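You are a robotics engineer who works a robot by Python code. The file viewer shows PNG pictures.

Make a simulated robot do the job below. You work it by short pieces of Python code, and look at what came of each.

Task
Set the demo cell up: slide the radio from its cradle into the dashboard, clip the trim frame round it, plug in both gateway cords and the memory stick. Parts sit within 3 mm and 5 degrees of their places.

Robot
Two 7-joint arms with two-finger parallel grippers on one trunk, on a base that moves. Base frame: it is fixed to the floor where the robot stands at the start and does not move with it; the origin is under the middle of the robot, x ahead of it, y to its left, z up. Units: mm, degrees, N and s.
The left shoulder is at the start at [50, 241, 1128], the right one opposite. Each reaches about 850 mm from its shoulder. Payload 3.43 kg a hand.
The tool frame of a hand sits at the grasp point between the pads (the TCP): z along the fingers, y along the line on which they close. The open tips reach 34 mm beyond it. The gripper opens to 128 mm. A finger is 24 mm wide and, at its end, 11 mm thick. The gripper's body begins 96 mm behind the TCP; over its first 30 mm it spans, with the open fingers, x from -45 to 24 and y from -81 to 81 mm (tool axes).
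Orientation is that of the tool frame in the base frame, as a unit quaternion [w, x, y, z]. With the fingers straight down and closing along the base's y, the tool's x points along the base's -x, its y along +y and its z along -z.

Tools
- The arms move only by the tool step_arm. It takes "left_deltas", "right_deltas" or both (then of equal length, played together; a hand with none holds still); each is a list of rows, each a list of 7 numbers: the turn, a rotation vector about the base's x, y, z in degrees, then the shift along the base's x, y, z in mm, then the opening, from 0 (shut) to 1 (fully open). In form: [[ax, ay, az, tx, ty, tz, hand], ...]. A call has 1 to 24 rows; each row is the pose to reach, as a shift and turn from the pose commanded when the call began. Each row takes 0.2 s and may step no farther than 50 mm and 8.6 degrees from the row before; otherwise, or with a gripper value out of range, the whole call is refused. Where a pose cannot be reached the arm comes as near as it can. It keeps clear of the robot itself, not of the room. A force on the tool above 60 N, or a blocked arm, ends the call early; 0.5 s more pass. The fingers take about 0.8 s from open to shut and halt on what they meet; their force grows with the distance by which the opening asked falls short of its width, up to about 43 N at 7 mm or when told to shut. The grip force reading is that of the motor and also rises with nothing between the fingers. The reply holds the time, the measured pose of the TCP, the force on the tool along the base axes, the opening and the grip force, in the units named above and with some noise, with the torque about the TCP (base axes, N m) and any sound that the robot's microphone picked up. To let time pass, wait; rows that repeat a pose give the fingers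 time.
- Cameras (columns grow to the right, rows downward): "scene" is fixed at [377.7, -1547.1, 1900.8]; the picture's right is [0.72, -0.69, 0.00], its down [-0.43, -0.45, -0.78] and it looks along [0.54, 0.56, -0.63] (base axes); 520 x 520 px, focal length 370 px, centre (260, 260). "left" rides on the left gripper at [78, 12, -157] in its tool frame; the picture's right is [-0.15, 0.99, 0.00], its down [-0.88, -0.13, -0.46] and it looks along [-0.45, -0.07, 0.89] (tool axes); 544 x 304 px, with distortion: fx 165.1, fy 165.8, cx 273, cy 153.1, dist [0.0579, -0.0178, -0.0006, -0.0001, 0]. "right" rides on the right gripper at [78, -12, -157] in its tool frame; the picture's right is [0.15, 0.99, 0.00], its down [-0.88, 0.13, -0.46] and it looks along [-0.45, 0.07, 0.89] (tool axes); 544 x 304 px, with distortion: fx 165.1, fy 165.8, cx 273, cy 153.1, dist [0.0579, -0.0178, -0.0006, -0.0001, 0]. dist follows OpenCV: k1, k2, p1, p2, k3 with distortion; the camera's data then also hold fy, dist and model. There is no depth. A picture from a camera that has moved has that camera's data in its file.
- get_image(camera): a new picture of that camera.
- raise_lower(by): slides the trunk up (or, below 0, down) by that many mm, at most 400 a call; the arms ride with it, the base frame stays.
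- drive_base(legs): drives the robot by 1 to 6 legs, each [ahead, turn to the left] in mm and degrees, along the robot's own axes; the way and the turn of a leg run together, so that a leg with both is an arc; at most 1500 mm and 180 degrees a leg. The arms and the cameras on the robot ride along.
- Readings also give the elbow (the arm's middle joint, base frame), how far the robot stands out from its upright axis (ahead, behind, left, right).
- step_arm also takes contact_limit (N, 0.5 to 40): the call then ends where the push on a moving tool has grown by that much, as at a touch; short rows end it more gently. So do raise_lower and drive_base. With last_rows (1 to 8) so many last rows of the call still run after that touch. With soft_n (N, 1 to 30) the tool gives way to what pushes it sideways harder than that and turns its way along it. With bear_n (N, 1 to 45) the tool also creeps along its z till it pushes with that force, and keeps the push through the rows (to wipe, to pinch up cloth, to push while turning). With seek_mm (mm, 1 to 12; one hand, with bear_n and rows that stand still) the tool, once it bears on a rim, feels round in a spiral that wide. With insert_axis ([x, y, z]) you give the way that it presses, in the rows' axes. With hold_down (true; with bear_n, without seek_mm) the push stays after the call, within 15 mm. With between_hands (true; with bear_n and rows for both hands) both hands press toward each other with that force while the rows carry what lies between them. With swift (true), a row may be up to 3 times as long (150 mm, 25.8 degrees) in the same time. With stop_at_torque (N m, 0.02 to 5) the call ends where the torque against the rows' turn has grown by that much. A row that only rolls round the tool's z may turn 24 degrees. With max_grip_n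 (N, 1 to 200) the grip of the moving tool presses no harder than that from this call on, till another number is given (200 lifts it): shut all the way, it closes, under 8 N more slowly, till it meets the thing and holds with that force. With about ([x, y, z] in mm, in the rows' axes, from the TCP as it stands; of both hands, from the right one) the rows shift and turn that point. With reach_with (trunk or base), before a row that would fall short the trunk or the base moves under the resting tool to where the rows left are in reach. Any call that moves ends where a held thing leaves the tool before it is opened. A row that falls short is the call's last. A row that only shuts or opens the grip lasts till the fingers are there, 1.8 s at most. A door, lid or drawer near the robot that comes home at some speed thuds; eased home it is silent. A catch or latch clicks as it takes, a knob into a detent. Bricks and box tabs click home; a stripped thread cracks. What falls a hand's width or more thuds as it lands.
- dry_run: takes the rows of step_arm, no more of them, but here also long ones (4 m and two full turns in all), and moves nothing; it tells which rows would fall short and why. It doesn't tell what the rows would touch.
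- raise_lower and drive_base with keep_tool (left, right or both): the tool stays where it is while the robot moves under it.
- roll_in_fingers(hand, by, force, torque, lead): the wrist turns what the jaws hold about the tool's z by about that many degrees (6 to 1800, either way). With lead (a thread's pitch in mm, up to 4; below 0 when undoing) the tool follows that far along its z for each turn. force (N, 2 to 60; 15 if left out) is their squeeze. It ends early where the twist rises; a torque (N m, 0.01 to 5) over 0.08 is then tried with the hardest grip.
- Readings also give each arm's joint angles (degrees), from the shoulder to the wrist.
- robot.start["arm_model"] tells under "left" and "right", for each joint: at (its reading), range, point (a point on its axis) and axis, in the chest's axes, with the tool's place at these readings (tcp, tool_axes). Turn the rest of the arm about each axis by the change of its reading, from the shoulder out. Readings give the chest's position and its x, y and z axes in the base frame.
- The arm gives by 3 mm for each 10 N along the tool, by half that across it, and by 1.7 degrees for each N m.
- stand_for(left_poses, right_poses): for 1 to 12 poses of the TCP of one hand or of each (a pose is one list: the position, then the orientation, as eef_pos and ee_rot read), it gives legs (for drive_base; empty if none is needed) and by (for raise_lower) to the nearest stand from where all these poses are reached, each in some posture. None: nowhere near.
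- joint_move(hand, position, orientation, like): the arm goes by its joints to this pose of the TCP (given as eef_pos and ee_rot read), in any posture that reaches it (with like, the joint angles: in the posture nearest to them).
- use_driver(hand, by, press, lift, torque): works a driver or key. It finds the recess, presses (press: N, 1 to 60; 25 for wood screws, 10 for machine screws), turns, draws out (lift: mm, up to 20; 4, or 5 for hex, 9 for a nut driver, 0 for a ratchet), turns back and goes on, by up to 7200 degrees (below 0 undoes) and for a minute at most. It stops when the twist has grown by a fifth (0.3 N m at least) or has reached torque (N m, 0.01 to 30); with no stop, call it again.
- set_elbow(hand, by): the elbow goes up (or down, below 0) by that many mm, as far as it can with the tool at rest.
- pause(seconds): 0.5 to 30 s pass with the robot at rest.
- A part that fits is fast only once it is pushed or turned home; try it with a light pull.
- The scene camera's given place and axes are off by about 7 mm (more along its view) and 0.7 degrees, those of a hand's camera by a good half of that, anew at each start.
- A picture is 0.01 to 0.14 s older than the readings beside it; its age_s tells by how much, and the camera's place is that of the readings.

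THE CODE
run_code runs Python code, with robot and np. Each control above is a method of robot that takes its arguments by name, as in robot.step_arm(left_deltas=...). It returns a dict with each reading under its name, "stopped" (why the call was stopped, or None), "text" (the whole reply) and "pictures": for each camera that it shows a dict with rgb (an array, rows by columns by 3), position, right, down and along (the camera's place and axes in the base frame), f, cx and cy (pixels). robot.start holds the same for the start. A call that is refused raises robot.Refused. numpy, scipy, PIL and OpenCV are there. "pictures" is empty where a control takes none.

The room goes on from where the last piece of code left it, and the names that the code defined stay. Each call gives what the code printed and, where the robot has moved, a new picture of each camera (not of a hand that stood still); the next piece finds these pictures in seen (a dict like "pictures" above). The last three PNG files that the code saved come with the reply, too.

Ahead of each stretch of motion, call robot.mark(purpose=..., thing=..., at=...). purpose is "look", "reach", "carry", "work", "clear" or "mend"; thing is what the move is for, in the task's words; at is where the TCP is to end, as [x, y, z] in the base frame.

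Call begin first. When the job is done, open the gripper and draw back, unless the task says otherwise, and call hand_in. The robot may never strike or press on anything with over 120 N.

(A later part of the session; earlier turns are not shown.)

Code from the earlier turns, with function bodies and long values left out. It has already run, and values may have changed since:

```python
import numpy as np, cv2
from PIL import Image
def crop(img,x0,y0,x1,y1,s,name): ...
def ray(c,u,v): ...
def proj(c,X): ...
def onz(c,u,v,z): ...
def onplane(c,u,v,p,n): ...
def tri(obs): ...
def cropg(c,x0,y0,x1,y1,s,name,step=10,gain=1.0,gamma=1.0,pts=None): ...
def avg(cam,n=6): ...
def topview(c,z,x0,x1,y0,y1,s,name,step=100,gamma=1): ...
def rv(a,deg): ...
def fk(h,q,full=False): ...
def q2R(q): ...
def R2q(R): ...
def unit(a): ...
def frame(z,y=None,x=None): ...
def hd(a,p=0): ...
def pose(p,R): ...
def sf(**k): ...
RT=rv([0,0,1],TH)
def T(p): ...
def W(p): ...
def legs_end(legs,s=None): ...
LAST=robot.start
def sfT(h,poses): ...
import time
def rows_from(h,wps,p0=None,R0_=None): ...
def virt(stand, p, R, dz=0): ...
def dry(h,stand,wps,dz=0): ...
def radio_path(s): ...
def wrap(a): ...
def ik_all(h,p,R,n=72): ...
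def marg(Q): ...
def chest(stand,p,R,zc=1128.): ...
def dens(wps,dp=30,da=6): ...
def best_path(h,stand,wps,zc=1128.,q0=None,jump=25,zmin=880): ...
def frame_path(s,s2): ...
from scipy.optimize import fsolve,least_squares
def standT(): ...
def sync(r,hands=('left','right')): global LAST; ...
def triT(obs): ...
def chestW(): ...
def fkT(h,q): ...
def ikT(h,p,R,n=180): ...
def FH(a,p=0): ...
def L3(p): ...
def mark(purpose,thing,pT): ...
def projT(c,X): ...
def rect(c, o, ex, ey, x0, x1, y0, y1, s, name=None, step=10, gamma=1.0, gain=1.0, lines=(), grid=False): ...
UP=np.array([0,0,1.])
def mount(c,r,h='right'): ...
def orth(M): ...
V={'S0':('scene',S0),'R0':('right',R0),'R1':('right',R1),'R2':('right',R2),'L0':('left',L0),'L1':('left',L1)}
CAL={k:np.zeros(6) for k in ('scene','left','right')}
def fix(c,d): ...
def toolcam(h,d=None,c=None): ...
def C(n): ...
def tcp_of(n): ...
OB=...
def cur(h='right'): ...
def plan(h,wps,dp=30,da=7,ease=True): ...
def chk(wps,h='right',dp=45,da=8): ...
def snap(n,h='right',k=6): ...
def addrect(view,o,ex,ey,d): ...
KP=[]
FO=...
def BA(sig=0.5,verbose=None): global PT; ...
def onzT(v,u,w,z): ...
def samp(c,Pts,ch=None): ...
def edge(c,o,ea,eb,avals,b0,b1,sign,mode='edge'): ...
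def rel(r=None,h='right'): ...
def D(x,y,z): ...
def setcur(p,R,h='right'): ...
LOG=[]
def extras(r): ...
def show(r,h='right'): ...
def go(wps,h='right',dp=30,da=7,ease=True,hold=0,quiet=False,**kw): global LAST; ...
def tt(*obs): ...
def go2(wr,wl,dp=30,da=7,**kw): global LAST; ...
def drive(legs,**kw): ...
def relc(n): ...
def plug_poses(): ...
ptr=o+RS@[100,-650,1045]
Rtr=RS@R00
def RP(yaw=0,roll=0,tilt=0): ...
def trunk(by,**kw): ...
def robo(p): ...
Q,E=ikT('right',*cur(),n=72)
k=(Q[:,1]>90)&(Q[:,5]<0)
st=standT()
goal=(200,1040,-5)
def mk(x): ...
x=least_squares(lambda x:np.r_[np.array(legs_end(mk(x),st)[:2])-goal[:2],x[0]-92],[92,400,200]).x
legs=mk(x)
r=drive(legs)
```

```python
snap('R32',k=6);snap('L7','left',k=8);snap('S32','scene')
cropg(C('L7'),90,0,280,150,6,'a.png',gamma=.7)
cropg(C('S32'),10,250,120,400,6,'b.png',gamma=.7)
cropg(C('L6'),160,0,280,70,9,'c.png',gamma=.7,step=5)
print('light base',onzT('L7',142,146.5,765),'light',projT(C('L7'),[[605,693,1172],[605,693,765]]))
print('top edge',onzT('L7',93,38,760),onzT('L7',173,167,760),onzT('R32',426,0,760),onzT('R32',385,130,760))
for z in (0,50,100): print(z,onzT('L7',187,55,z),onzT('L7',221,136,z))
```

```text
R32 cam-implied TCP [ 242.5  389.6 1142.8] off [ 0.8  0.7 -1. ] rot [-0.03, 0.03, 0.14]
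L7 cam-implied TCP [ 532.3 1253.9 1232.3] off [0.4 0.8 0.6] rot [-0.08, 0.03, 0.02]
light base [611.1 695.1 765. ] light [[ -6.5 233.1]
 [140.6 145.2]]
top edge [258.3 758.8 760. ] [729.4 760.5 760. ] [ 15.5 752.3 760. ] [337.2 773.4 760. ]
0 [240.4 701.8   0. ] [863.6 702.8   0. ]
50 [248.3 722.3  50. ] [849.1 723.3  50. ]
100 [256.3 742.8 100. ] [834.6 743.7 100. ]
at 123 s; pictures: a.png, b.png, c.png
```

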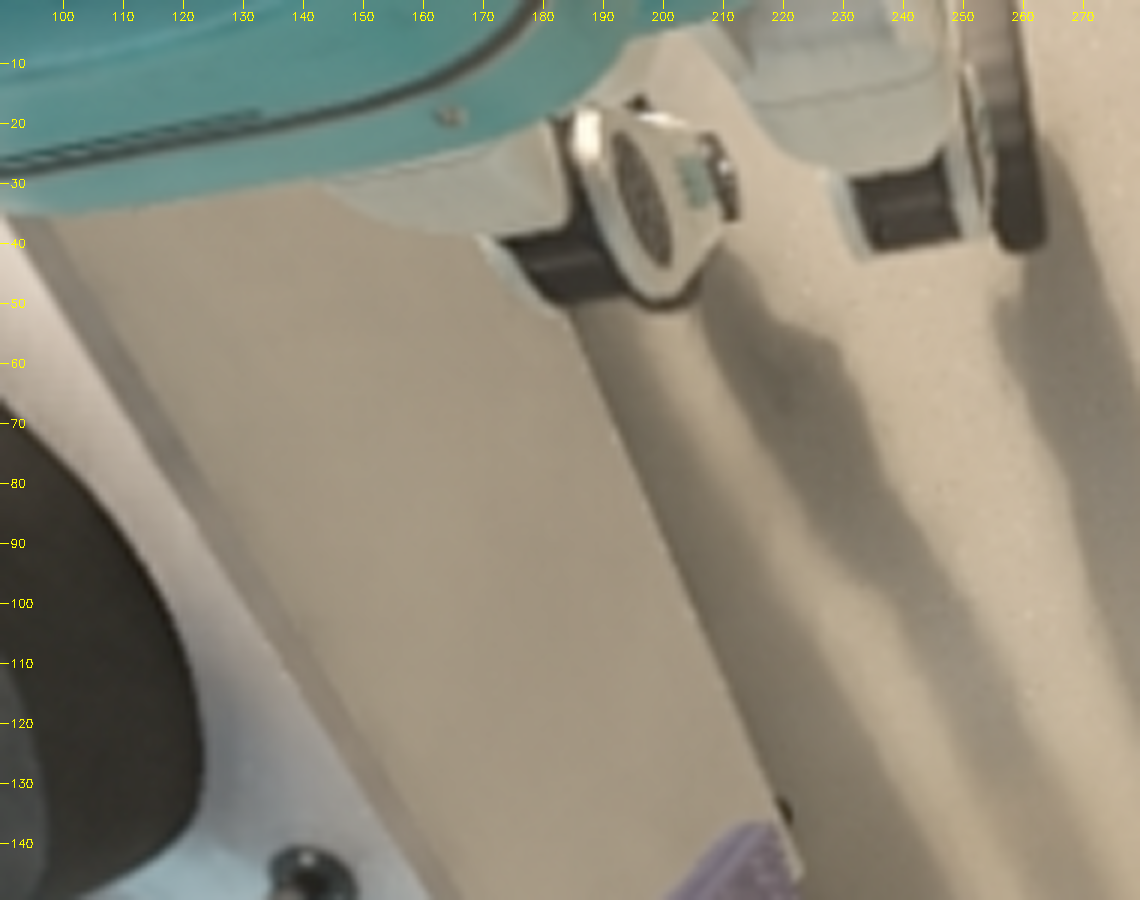

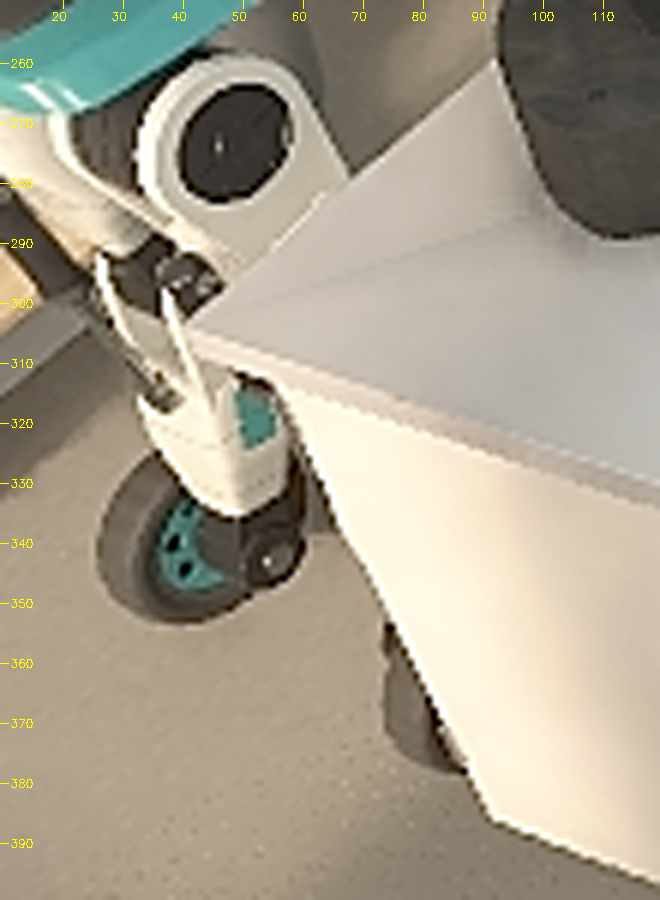

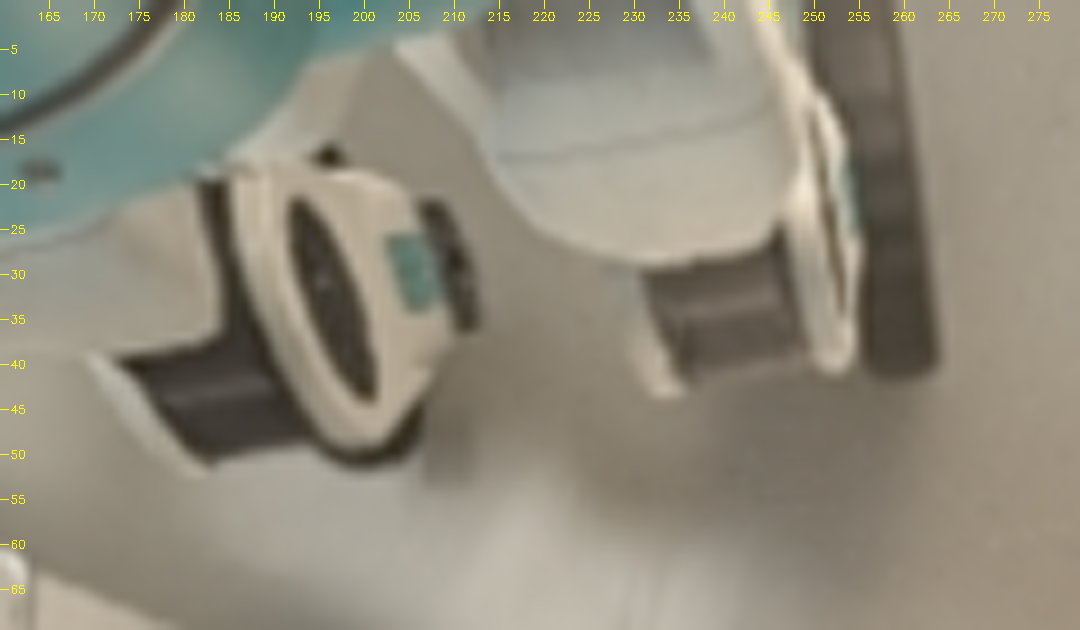

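```python
print(robo(W(onzT('L7',264,38,100))),robo(W(onzT('L7',262,22,190))),robo(W(onzT('L7',255.5,38,100))))
print('hip',robo(W(tt(('S32',46.2,273.7),('R32',449,64))[0])))
st=standT()
for leg in ([480,0],[480,-2],[480,-4]): print(np.round(legs_end([leg],st),1))
```

```text
[ 59.8 217.3 100. ] [ -1.4 220.8 190. ] [ 52.  163.8 100. ]
hip [ -41.4 -191.9  776.9]
[ 681.8 1006.    -5.1]
[681.  997.6  -7.1]
[679.9 989.3  -9.1]
at 123 s; pictures: none, as the robot has not moved
```

```python
legs=[[385,0],[150,-8]];print(np.round(legs_end(legs,standT())))
t0=LAST['time_s'];r=drive(legs);show(r);print(r['time_s']-t0)
def shoulder():
    c,Rc=chestW();return T(c+Rc@[50,-241.2,0])
print('shoulder',shoulder())
snap('R33',k=8);snap('S33','scene')
rect(C('R33'),[690,150,768],[0,-1,0],[1,0,0],-170,110,-110,110,4,'a.png',grid=True,step=20)
cropg(C('S33'),60,90,240,270,5,'b.png')
```

```text
[735. 991. -13.]
  ** stops so far 1
stop stopped in leg 1: the robot was blocked (the scanner: something stands in the base's way); the commanded pose is now the measured one stand [ 530.9 1015.5   -5.3] [355.0, 280.0, 550.0, 715.0]
t 129.5 | T pos [ 573.9  359.8 1144.3] z [-0.001, -0.004, -1.0] y [0.087, 0.996, -0.004] 
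  F(T) [-0.7  0.7 -0.1] M(T) [-0.04, -0.01, -0.01] w 49.6 gf 0.1 q [45.5, 143.4, -63.2, 95.9, 123.7, -83.8, -41.4] elbow [ 379.1  588.5 1400.6] chest z 1227.7
6.599999999999994
shoulder [ 562.4  770.7 1227.7]
R33 cam-implied TCP [ 575.   359.4 1143.7] off [ 1.2 -0.3 -0.6] rot [0.01, 0.03, 0.04]
at 130 s; pictures: scene, right, left, a.png, b.png
```

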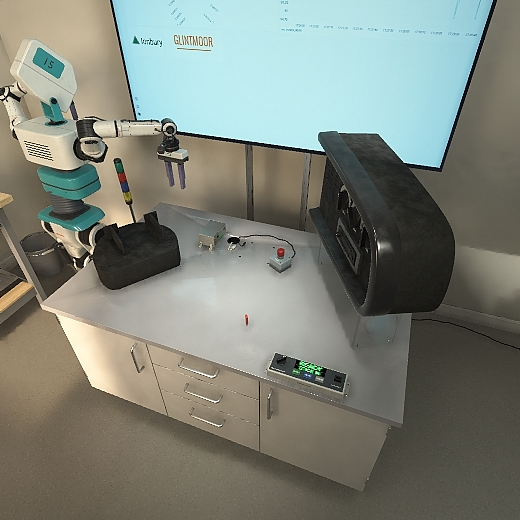

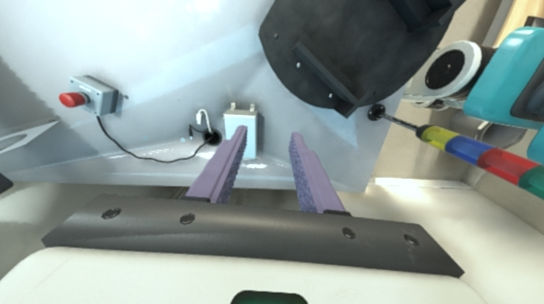

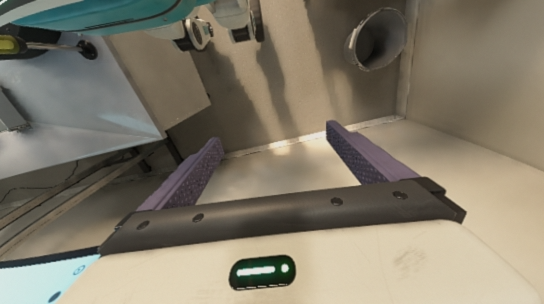

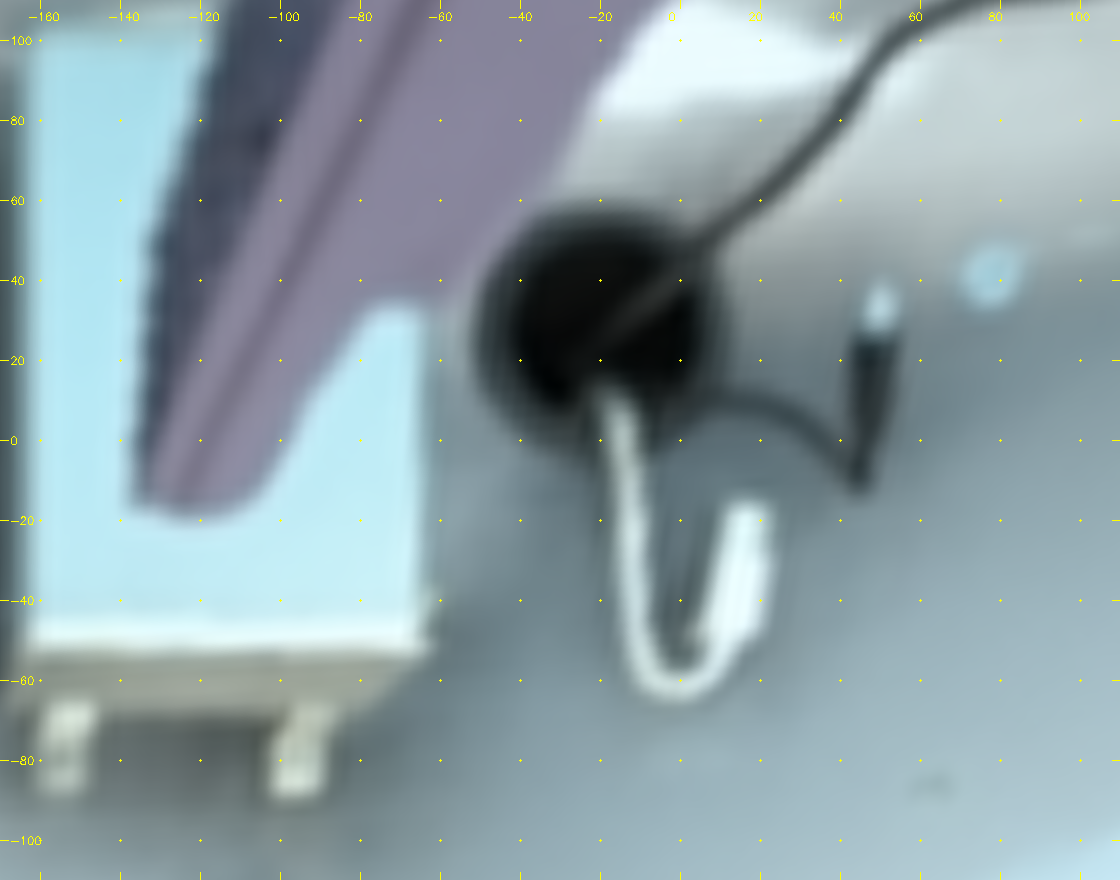

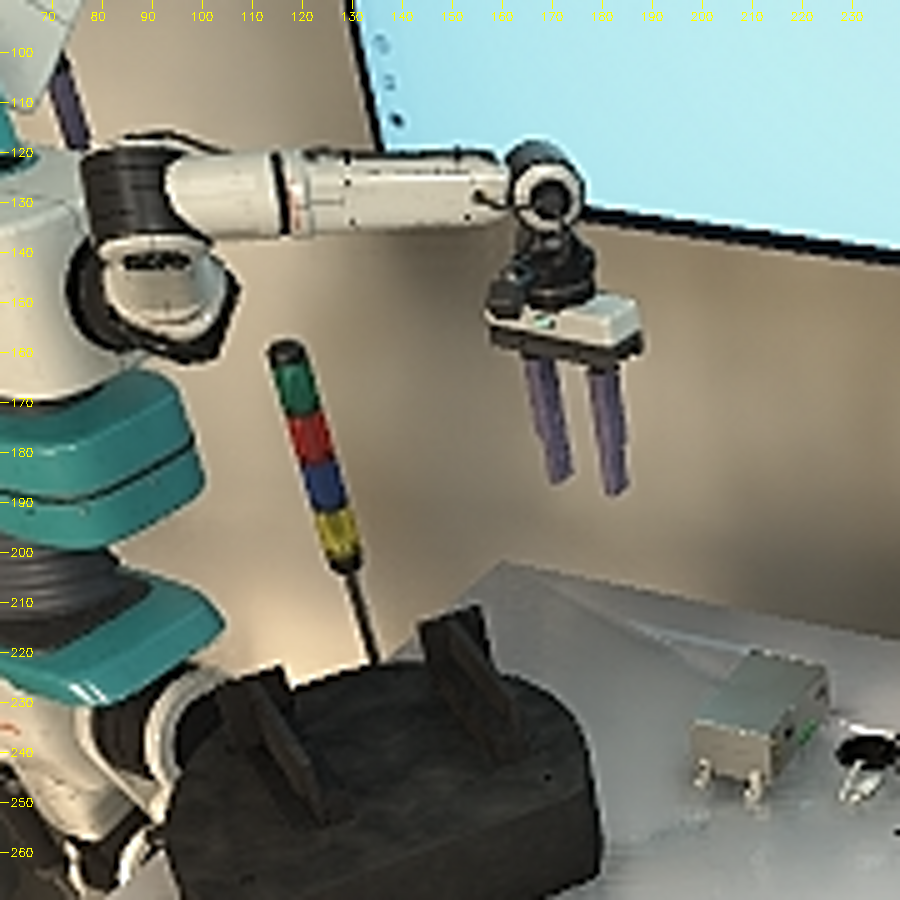

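```python
print(LAST['text'][-420:])
legs=[[0,6.5],[145,0]];print(np.round(legs_end(legs,standT())))
t0=LAST['time_s'];r=drive(legs);show(r);print(r['time_s']-t0)
print('shoulder',shoulder())
snap('R34',k=8);snap('S34','scene')
rect(C('R34'),[690,150,768],[0,-1,0],[1,0,0],-170,110,-110,110,4,'a.png',grid=True,step=20)
cropg(C('S34'),60,90,240,270,5,'b.png')
```

```text
bow: [879.6, -67.5, 1400.6]
trunk travel left (down, up): [-399.0, 2.0]
robot x, y, heading: [832.0, 383.2, 20.3]
stands out: [355.0, 280.0, 550.0, 715.0]
chest position: [835.5, 384.8, 1227.7]
chest axes: [[0.9377, 0.3474, 0.0], [-0.3474, 0.9377, 0.0], [0.0, 0.0, 1.0]]
stops so far: 1
stopped in leg 1: the robot was blocked (the scanner: something stands in the base's way); the commanded pose is now the measured one
[ 676. 1019.    1.]
  ** stops so far 1
stop None stand [ 683.8 1019.6    1.3] [356.0, 280.0, 550.0, 714.0]
t 131.7 | T pos [ 796.1  370.  1142.6] z [-0.005, -0.003, -1.0] y [-0.026, 1.0, -0.003] 
  F(T) [ 0.5  0.4 -0.4] M(T) [-0.02, -0.01, 0.0] w 49.6 gf 0.0 q [45.5, 143.5, -63.1, 95.9, 123.7, -83.8, -41.3] elbow [ 577.5  575.1 1400.4] chest z 1228.1
2.1999999999999886
shoulder [ 735.6  778.  1228.1]
R34 cam-implied TCP [ 796.1  371.9 1143.6] off [-0.   1.8  1. ] rot [-0.03, -0.14, 0.03]
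at 132 s; pictures: scene, right, left, a.png, b.png
```

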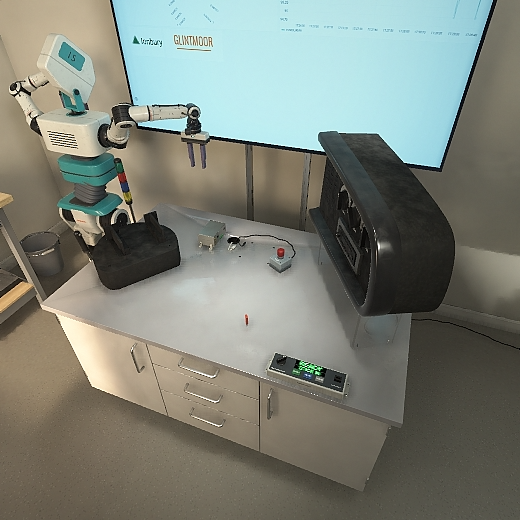

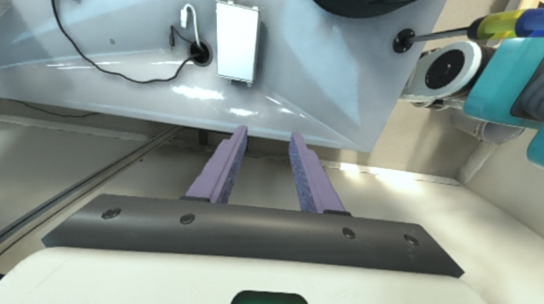

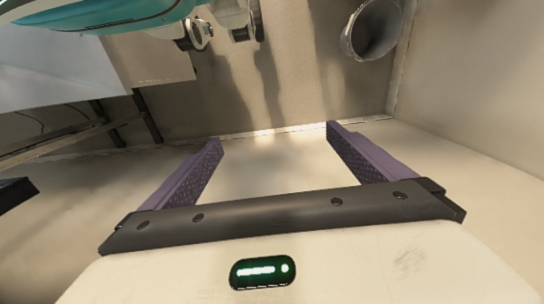

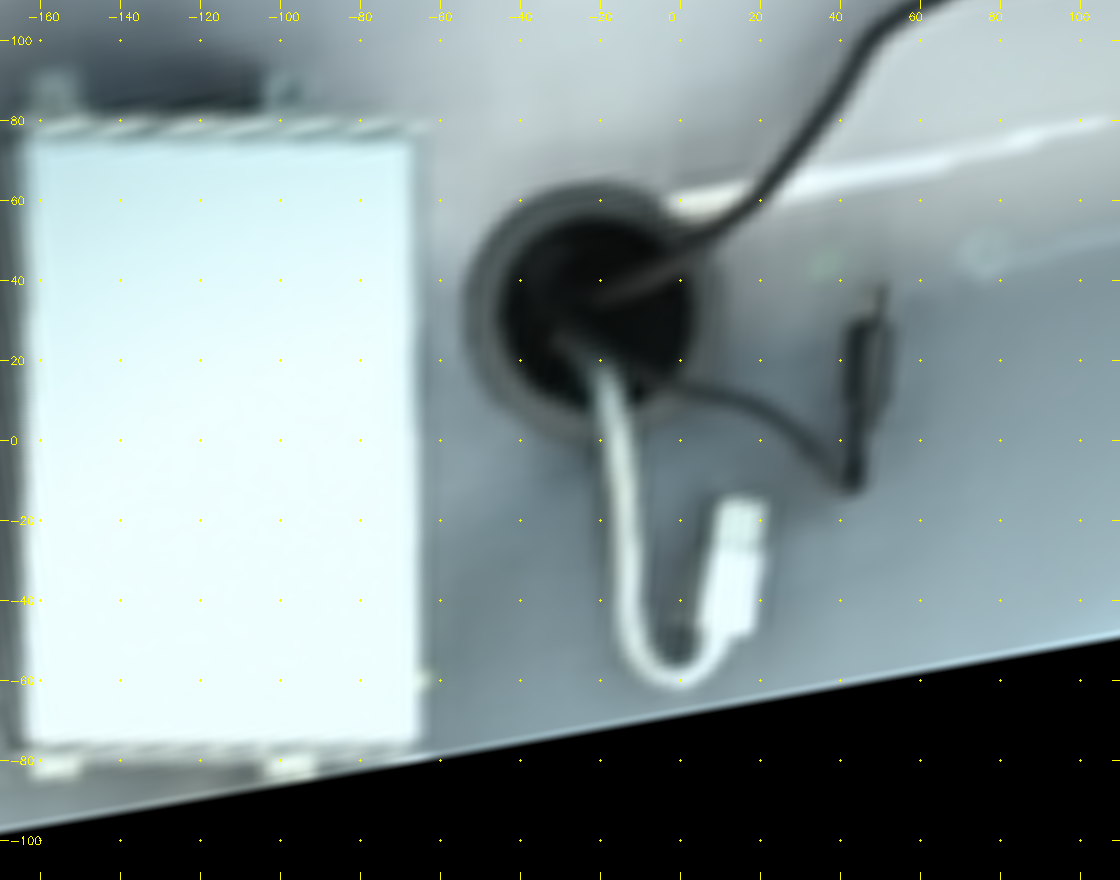

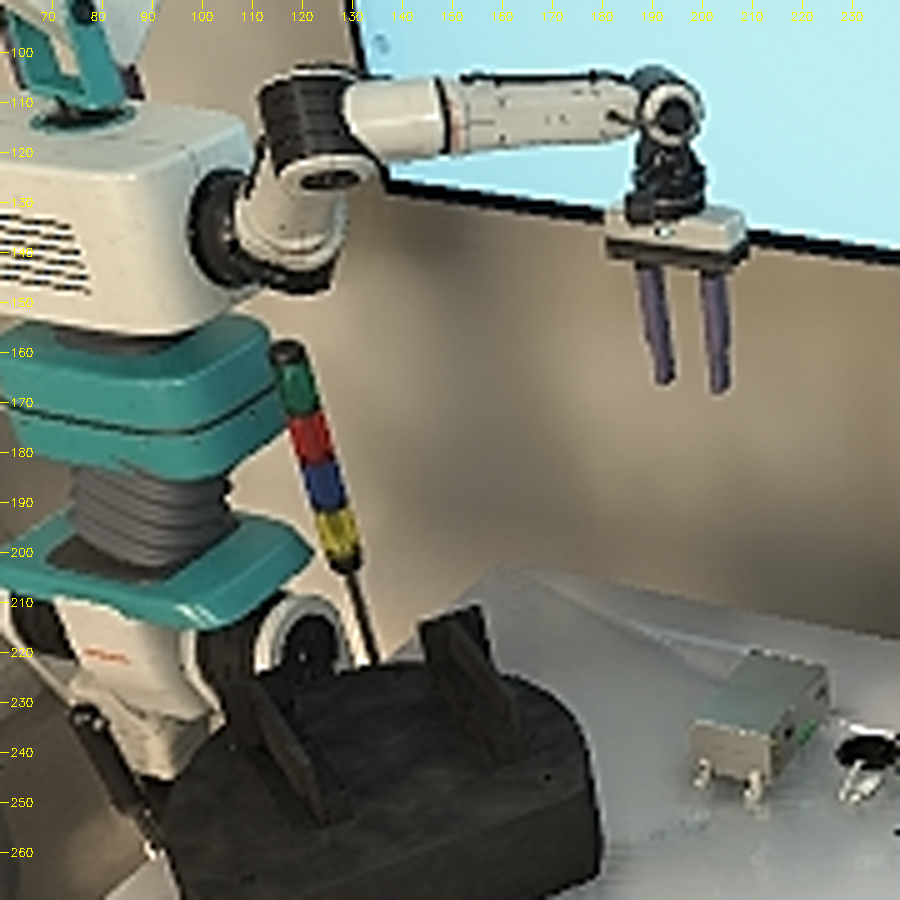

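```python
r=drive([[57,-7.3]]);print('shoulder',shoulder())
LIGHT=np.array([608,694.])
def lightgap(q=None):
    c,Rc=chestW();q=LAST['right_joint angles'] if q is None else q
    p,R,pts,axs=fk('right',q,True);a=T(Rc@pts[1]+c);d=RT.T@Rc@unit(pts[2]-pts[1])
    s=a+np.arange(0,310,5.)[:,None]*d
    return round(float(np.hypot(*(s[:,:2]-LIGHT).T).min()-22-48))
wp=[([655,160,1075],RP(-8,8),26)]
chk(wp)
r=go(wp,dp=30);print('light gap',lightgap())
```

```text
** stops so far 1
stop None stand [ 736.6 1015.6   -6. ] [355.0, 280.0, 550.0, 714.0]
shoulder [ 760.2  771.1 1227.7]
every row is in reach
  ** stops so far 1
t 135.9 | T pos [ 653.7  162.3 1074.9] z [-0.019, -0.14, -0.99] y [0.137, 0.98, -0.141] 
  F(T) [ 0.1 -0.2  0.5] M(T) [-0.03, -0.02, -0.04] w 27.5 gf 0.0 q [57.1, 114.8, -75.0, 36.2, 108.0, -84.0, -74.4] elbow [ 641.   492.8 1294.1] chest z 1227.3
light gap 30
at 136 s; pictures: scene, right, left
```

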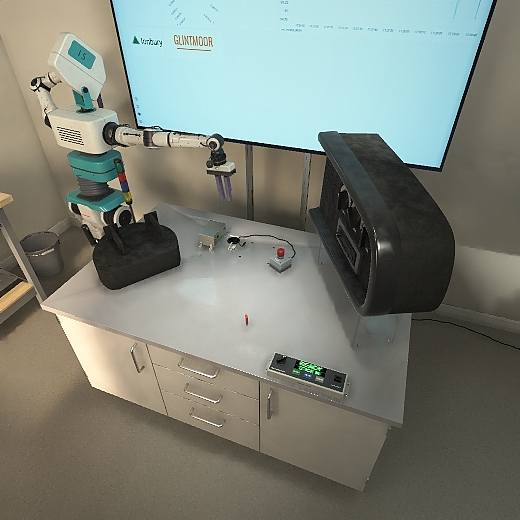

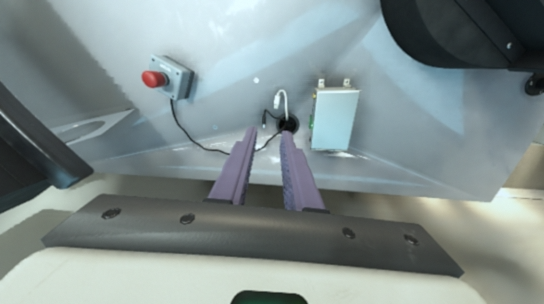

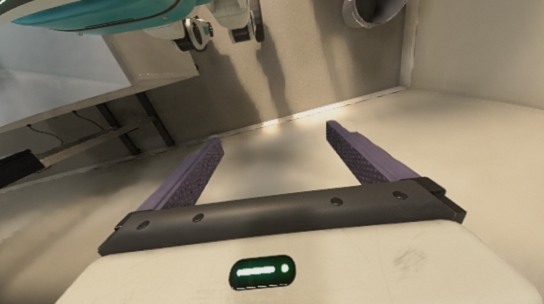

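```python
def extras(r):
    std={'stopped','text','time_s','trunk travel left (down, up)','robot x, y, heading','stands out','chest position','chest axes','pictures'}
    for k in r:
        if k not in std and not k.startswith(('left_','right_','right joints allow','left joints allow','stopped in')) and not(k=='stops so far' and r[k]==1): print('  **',k,r[k])
snap('R35',k=6)
r=trunk(-170);show(r);print('light gap',lightgap(),shoulder())
snap('R36',k=8);snap('S36','scene')
rect(C('R36'),[690,150,768],[0,-1,0],[1,0,0],-110,90,-100,80,5,'a.png',grid=True,step=10)
cropg(C('S36'),80,130,260,270,6,'b.png')
```

```text
R35 cam-implied TCP [ 655.1  160.7 1075.6] off [ 1.4 -1.6  0.7] rot [0.09, -0.09, -0.2]
stop None [1016.6, 472.9, 1057.8] [355.0, 280.0, 550.0, 911.0]
t 138.5 | T pos [656.  160.4 905.8] z [-0.019, -0.14, -0.99] y [0.139, 0.98, -0.141] 
  F(T) [-0.1  0.3 -0.6] M(T) [-0.01, 0.02, -0.04] w 27.5 gf 0.2 q [56.2, 114.9, -75.3, 36.1, 109.2, -83.7, -74.6] elbow [ 641.9  490.7 1124.4] chest z 1057.8
light gap 30 [ 760.4  771.5 1057.8]
R36 cam-implied TCP [655.9 159.6 904.9] off [-0.1 -0.8 -0.9] rot [0.08, -0.13, -0.06]
at 139 s; pictures: scene, right, left, a.png, b.png
```

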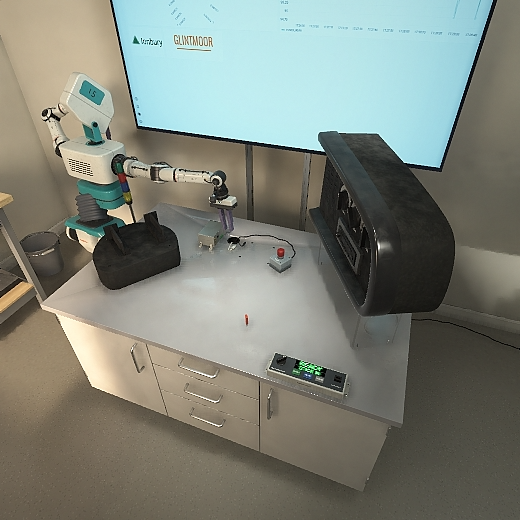

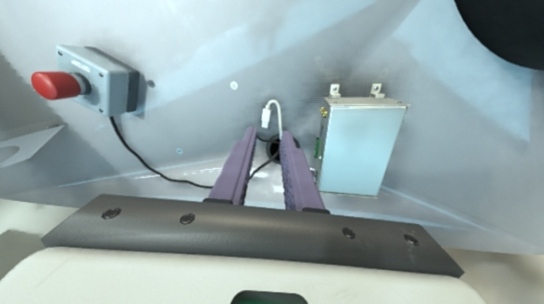

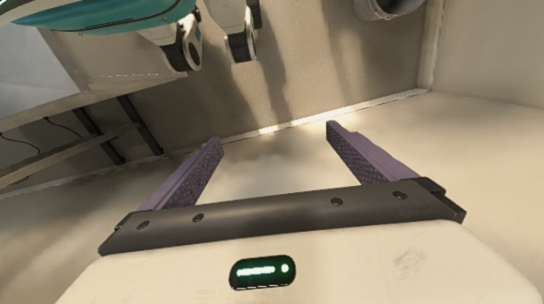

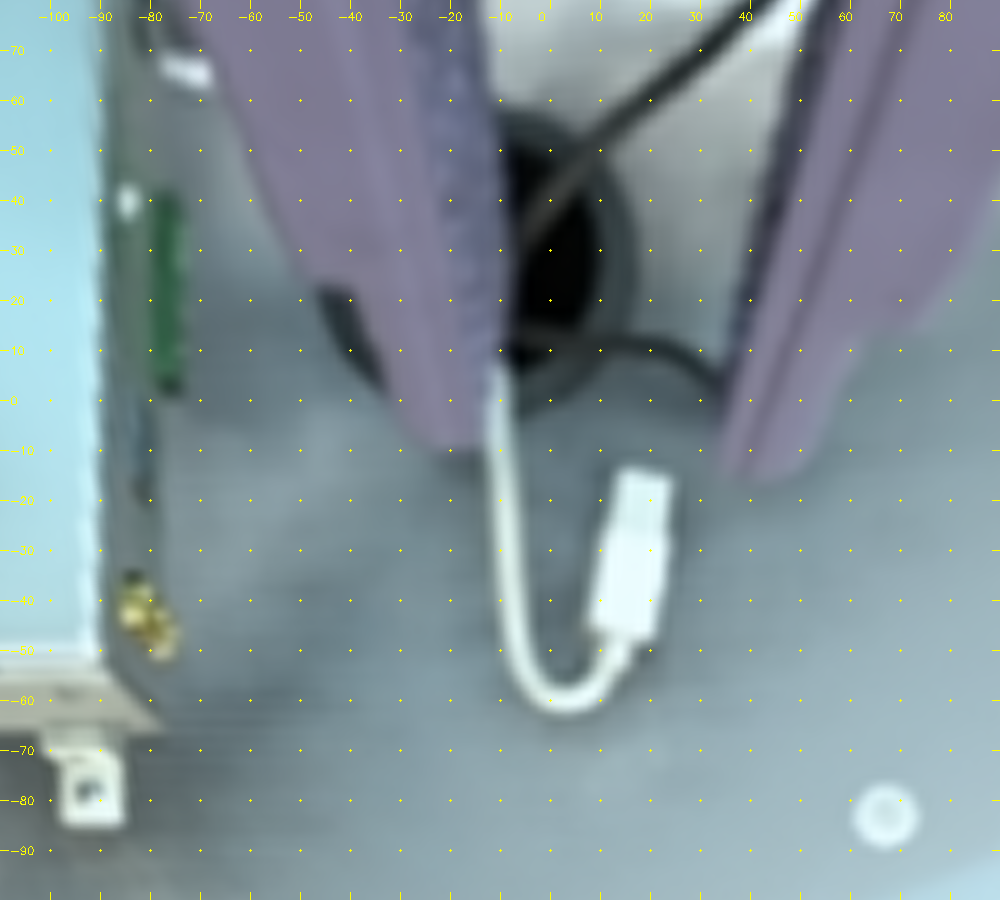

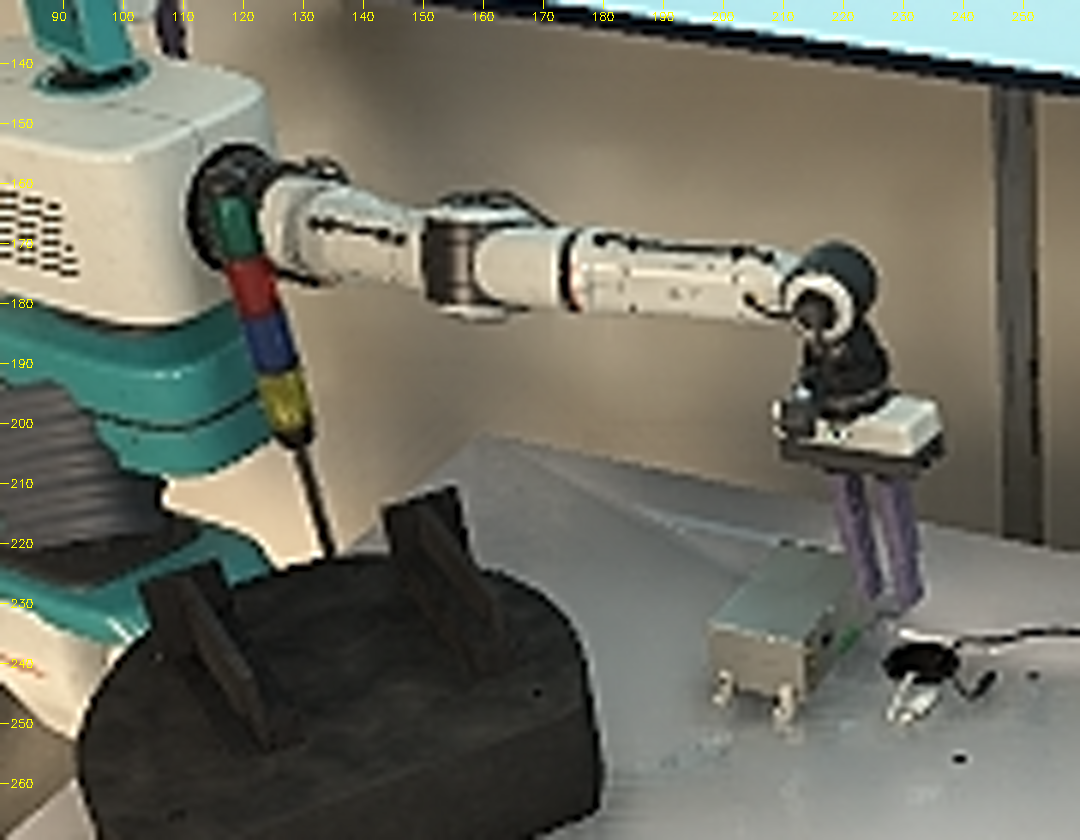

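```python
PO=np.array([690,150,768.]);PX=np.array([0,-1,0.]);PY=np.array([1,0,0.])
a=[rect(C(v),PO,PX,PY,-30,80,-95,55,3.4,grid=True,step=10) for v in ('R19','R33','R34','R35','R36','S0')]
Image.fromarray(np.vstack([np.hstack(a[:3]),np.hstack(a[3:])])).save('a.png')
a=[rect(C(v),PO,PX,PY,-15,35,-70,-5,11,step=5,gamma=g_) for v,g_ in (('R19',1),('R36',2.2))]
Image.fromarray(np.hstack(a)).save('b.png')
a=[rect(C(v),[690,270,830],PX,PY,-60,60,-85,85,3,grid=True,step=10) for v in ('R19','R33','R34','R35','R36','S0')]
Image.fromarray(np.vstack([np.hstack(a[:3]),np.hstack(a[3:])])).save('c.png')
```

```text
at 139 s; pictures: a.png, b.png, c.png
```

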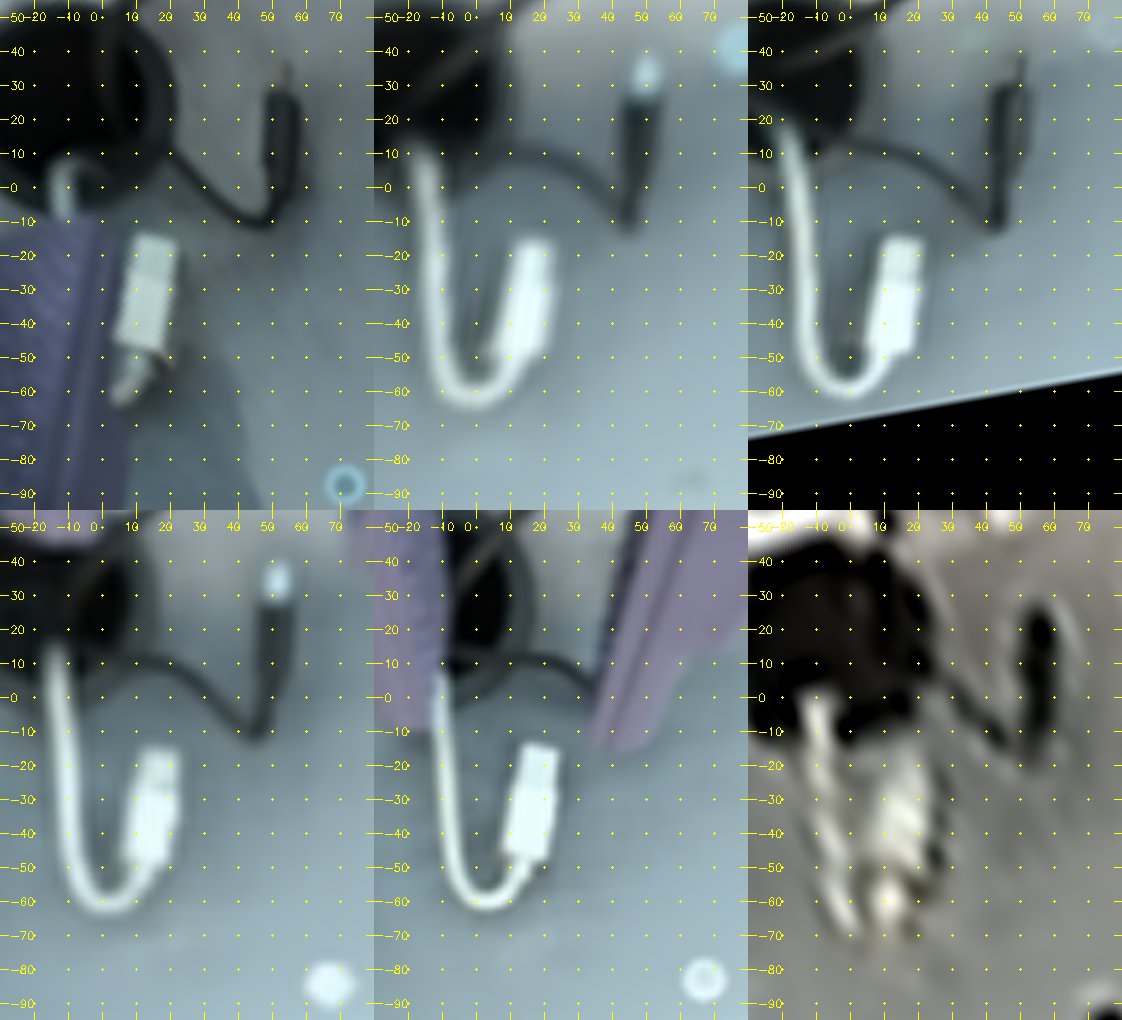

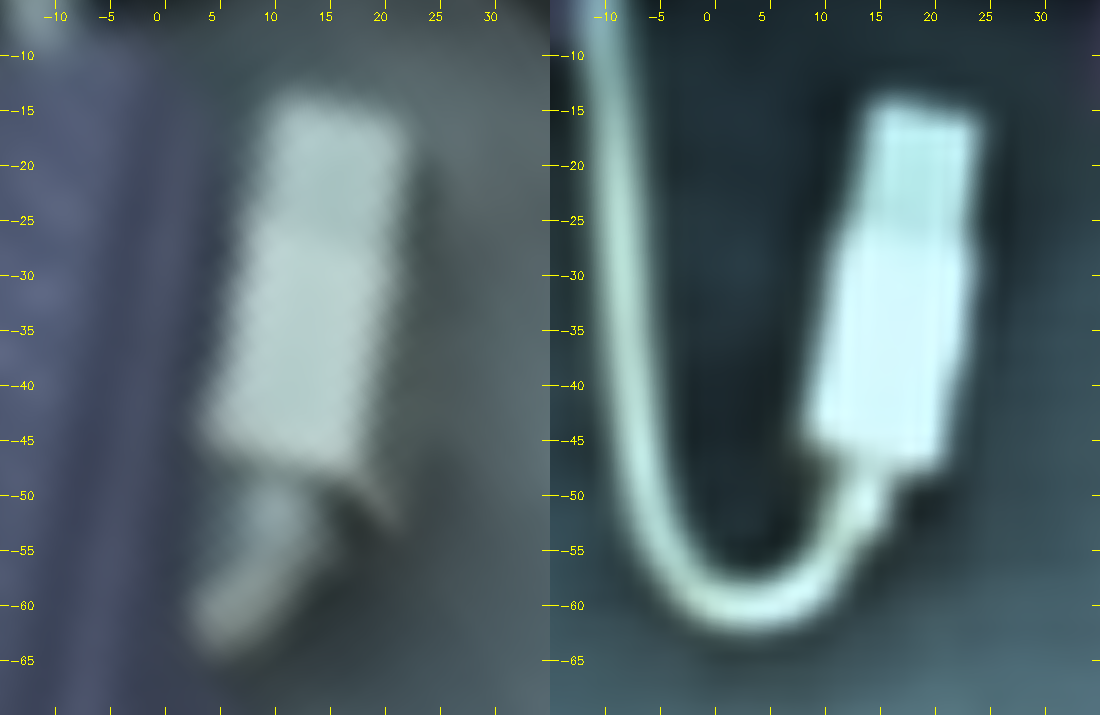

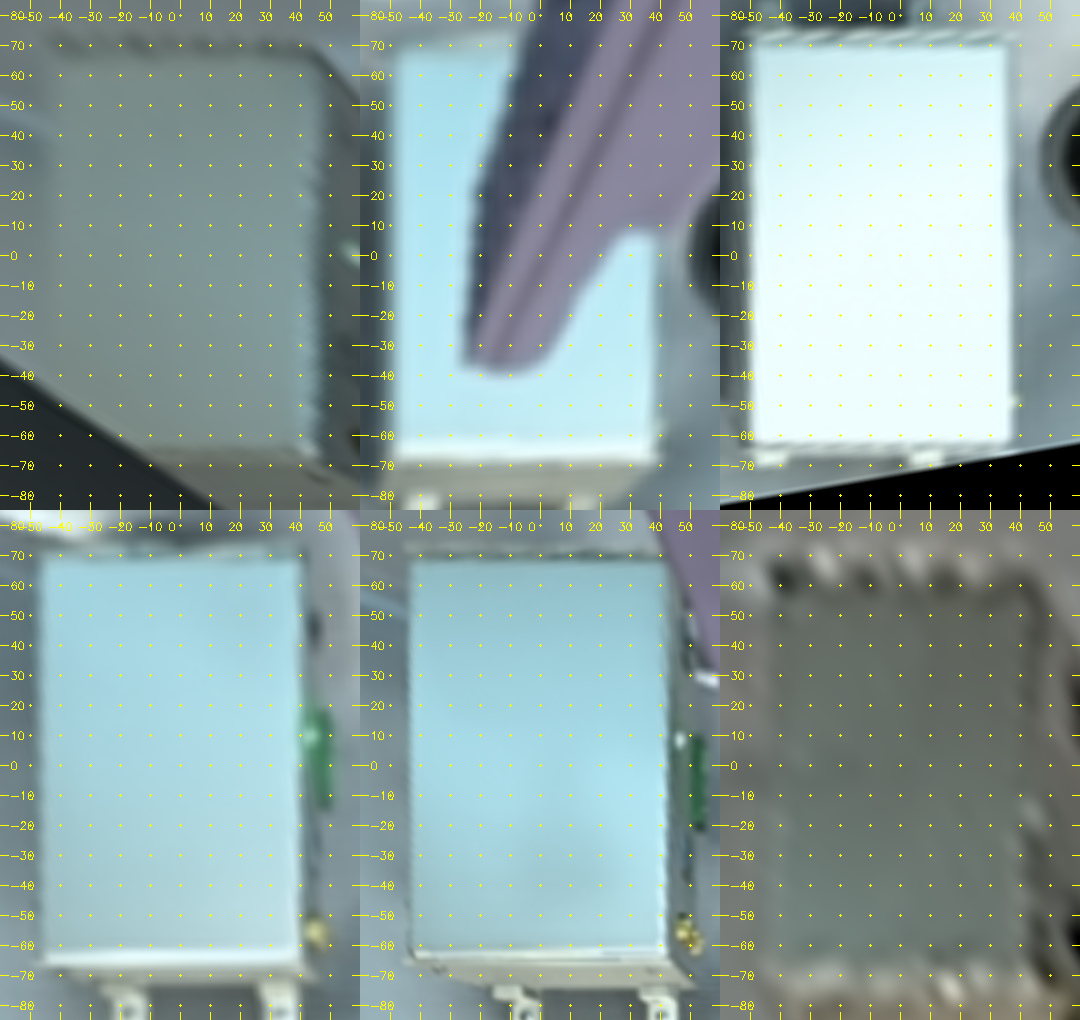

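```python
GO=[690,270,830]
addrect('R19',PO,PX,PY,dict(wt=(15.8,-14.8),wr=(10,-46.7),bt=(53.5,27.5)))
addrect('R33',PO,PX,PY,dict(wt=(17.3,-15.5),wr=(12.8,-48),bt=(49.3,27),dot2=(78,41)))
addrect('R34',PO,PX,PY,dict(wt=(15.7,-15),wr=(11.6,-47.7),bt=(47.7,30),dot2=(76.5,46.5),grom=(-21.3,31.8)))
addrect('R35',PO,PX,PY,dict(wt=(17.4,-15),wr=(13,-48.3),bt=(51.3,27.5),dot1=(66.7,-84.2)))
addrect('R36',PO,PX,PY,dict(wt=(19.1,-14.3),wr=(14.6,-47),dot1=(67.1,-83.2)))
addrect('R33',GO,PX,PY,dict(gA=(-48,-66),gB=(39,-66)))
addrect('R34',GO,PX,PY,dict(gA=(-49.5,-65),gB=(37.5,-65),gC=(36,73),gD=(-49,73)))
addrect('R35',GO,PX,PY,dict(gA=(-46,-65),gB=(40.5,-65),gC=(40.5,71.5),gD=(-47,70.5)))
addrect('R36',GO,PX,PY,dict(gA=(-43,-64.5),gB=(42.5,-64),gC=(43.5,70),gD=(-43.5,69.5)))
addrect('R19',GO,PX,PY,dict(gB=(45,-66.5),gC=(46,66)))
addrect('R19',[690,225,800],[1,0,0],UP,dict(led=(11.3,18.6)))
addrect('R36',GO,PX,PY,dict(led=(46.6,8.5)))
OB['dot2']+=[('R36',179.6,151.4)]
DV={}
def C(n):
    c=fix(V[n][1],CAL[V[n][0]]);return fix(c,DV[n]) if n in DV else c
def BA2(sig=0.45,verbose=()):
    names=[n for n in OB if len(OB[n])>1];X0=np.array([tri([(C(v),a,b) for v,a,b in OB[n]])[0] for n in names])
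    used=sorted({v for n in names for v,a,b in OB[n]}|{k[0] for k in KP});hv=[v for v in used if V[v][0]!='scene'];k0=21+6*len(hv)
    by={v:([i for i,n in enumerate(names) for o in OB[n] if o[0]==v],np.array([o[1:] for n in names for o in OB[n] if o[0]==v])) for v in used}
    cache={}
    def cam(n,d,dv):
        key=(n,d.tobytes(),None if dv is None else dv.tobytes())
        if key not in cache:
            c=fix(V[n][1],d);cache[key]=c if dv is None else fix(c,dv)
        return cache[key]
    def res(x):
        d={'scene':x[:6],'left':x[6:12],'right':x[12:18]};fg=x[18:21];X=x[k0:].reshape(-1,3);dv=dict(zip(hv,x[21:k0].reshape(-1,6)))
        cams={n:cam(n,d[V[n][0]],dv.get(n)) for n in used};tc={h:toolcam(h,d[h]) for h in ('left','right')}
        o=[d['scene']/[6,6,15,.5,.5,.5],d['left']/[4,4,9,.4,.4,.4],d['right']/[4,4,9,.4,.4,.4],fg/[.5,.7,1.]]
        for h,w,sx,sy,u,v in FO: o.append((proj(tc[h],[sx*(12+fg[0]),sy*(w/2+fg[1]),34+fg[2]])-[u,v])/.3)
        o.append((x[21:k0].reshape(-1,6)/[.8,.8,.8,.1,.1,.1]).ravel())
        for v,(ii,uv) in by.items():
            if len(ii): o.append(((proj(cams[v],X[ii])-uv)/sig).ravel())
        for v,Xk,uv in KP: o.append((projT(cams[v],Xk)-uv)/sig)
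        return np.concatenate(o)
    s=least_squares(res,np.r_[CAL['scene'],CAL['left'],CAL['right'],0,0,0,np.zeros(6*len(hv)),X0.ravel()],loss='soft_l1',f_scale=2,max_nfev=15,x_scale='jac')
    CAL['scene'],CAL['left'],CAL['right']=s.x[:6],s.x[6:12],s.x[12:18];DV.update(zip(hv,s.x[21:k0].reshape(-1,6)))
    sd=np.sqrt(np.diag(np.linalg.pinv(s.jac.T@s.jac)))
    for i,k in enumerate(('scene','left','right')): print(k,np.round(CAL[k],2).tolist(),np.round(sd[6*i:6*i+6],2).tolist())
    print('cost',s.cost,len(s.fun)-len(s.x),'finger',s.x[18:21],'res',s.fun[21:21+2*len(FO)]*.3)
    for n,Xn in zip(names,s.x[k0:].reshape(-1,3)):
        PT[n]=T(Xn)
        if n in verbose: print(n,T(Xn),[(v,np.round(proj(C(v),Xn)-[a,b],1).tolist()) for v,a,b in OB[n]])
t=time.time();BA2(verbose=('wt','wr','bt','dot1','dot2','grom','gA','gB','gC','gD','led','corner'));print(time.time()-t)
print({k:v[:3] for k,v in DV.items() if k in('R19','R33','R34','R35','R36')})
```

```text
scene [2.01, -5.34, -7.77, -0.15, -0.08, 0.11] [3.66, 3.65, 3.86, 0.14, 0.14, 0.09]
left [0.09, 3.0, 3.13, 0.2, 0.11, 0.08] [0.74, 0.83, 1.07, 0.18, 0.18, 0.13]
right [5.27, 0.94, 12.44, -0.13, 0.11, 0.95] [0.47, 0.62, 0.96, 0.12, 0.12, 0.1]
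cost 288.3115581854365 165 finger [-0.4  0.2 -0.4] res [ 0.  -0.   0.  -0.3 -0.3 -0.4 -0.5  0.3 -0.1 -0.1  0.2 -0.  -0.   0.2
 -0.  -0.1  0.  -0.1 -0.1  0.   0.2  0.4  0.5  0.2]
corner [ -3.8 751.  758.7] [('S0', [-0.6, -0.2]), ('R0', [0.1, 0.7]), ('L0', [-0.5, -0.4]), ('R1', [-0.2, -0.2]), ('L1', [0.2, -0.0]), ('R20', [-0.2, -0.2])]
dot1 [607.3  80.8 756.9] [('R19', [-0.1, -0.2]), ('S0', [-0.2, 0.0]), ('R35', [0.1, 0.1]), ('R36', [0.0, -0.3])]
dot2 [736.1  64.5 758.2] [('R19', [0.4, -0.1]), ('S0', [-0.0, 0.1]), ('R33', [-0.3, -0.1]), ('R34', [-0.4, -0.6]), ('R36', [53.4, 1.8])]
grom [722.3 165.4 758.2] [('R19', [0.1, 0.1]), ('S0', [0.1, -0.4]), ('R34', [0.0, 0.0])]
wt [675.3 132.7 768.9] [('R19', [-0.1, -0.2]), ('R33', [0.2, 0.0]), ('R34', [0.1, -0.1]), ('R35', [0.1, -0.1]), ('R36', [-0.1, -0.1])]
wr [642.5 137.5 770.2] [('R19', [-0.0, -0.2]), ('R33', [0.1, 0.0]), ('R34', [0.1, -0.3]), ('R35', [0.2, 0.1]), ('R36', [-0.1, -0.0])]
bt [720.5  97.5 764.1] [('R19', [0.2, 0.3]), ('R33', [-0.0, 0.2]), ('R34', [-0.2, -0.0]), ('R35', [-0.1, 0.3])]
gA [625.5 316.9 826.4] [('R33', [-0.1, -0.1]), ('R34', [-0.3, 0.4]), ('R35', [0.0, -0.2]), ('R36', [0.1, -0.1])]
gB [625.8 229.6 826.7] [('R33', [0.1, 0.0]), ('R34', [-0.1, 0.7]), ('R35', [-0.1, -0.0]), ('R36', [-0.2, -0.3]), ('R19', [-0.2, 0.4])]
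gC [764.1 230.  824.5] [('R34', [-0.2, 0.0]), ('R35', [-0.0, -0.1]), ('R36', [0.2, 0.0]), ('R19', [0.0, -0.1])]
gD [762.9 318.  825.7] [('R34', [0.6, -0.3]), ('R35', [-0.1, 0.0]), ('R36', [-0.2, 0.2])]
led [705.3 228.  815.4] [('R19', [-0.1, -0.2]), ('R36', [0.1, -0.1])]
2.3172104358673096
{'R19': array([ 0.2, -0.7, -0.3]), 'R33': array([-0.,  0., -0.]), 'R34': array([-0.5, -0.1, -0.1]), 'R35': array([0.1, 0. , 0.1]), 'R36': array([ 1.3, -0.2, -0.3])}
at 139 s; pictures: none, as the robot has not moved
```

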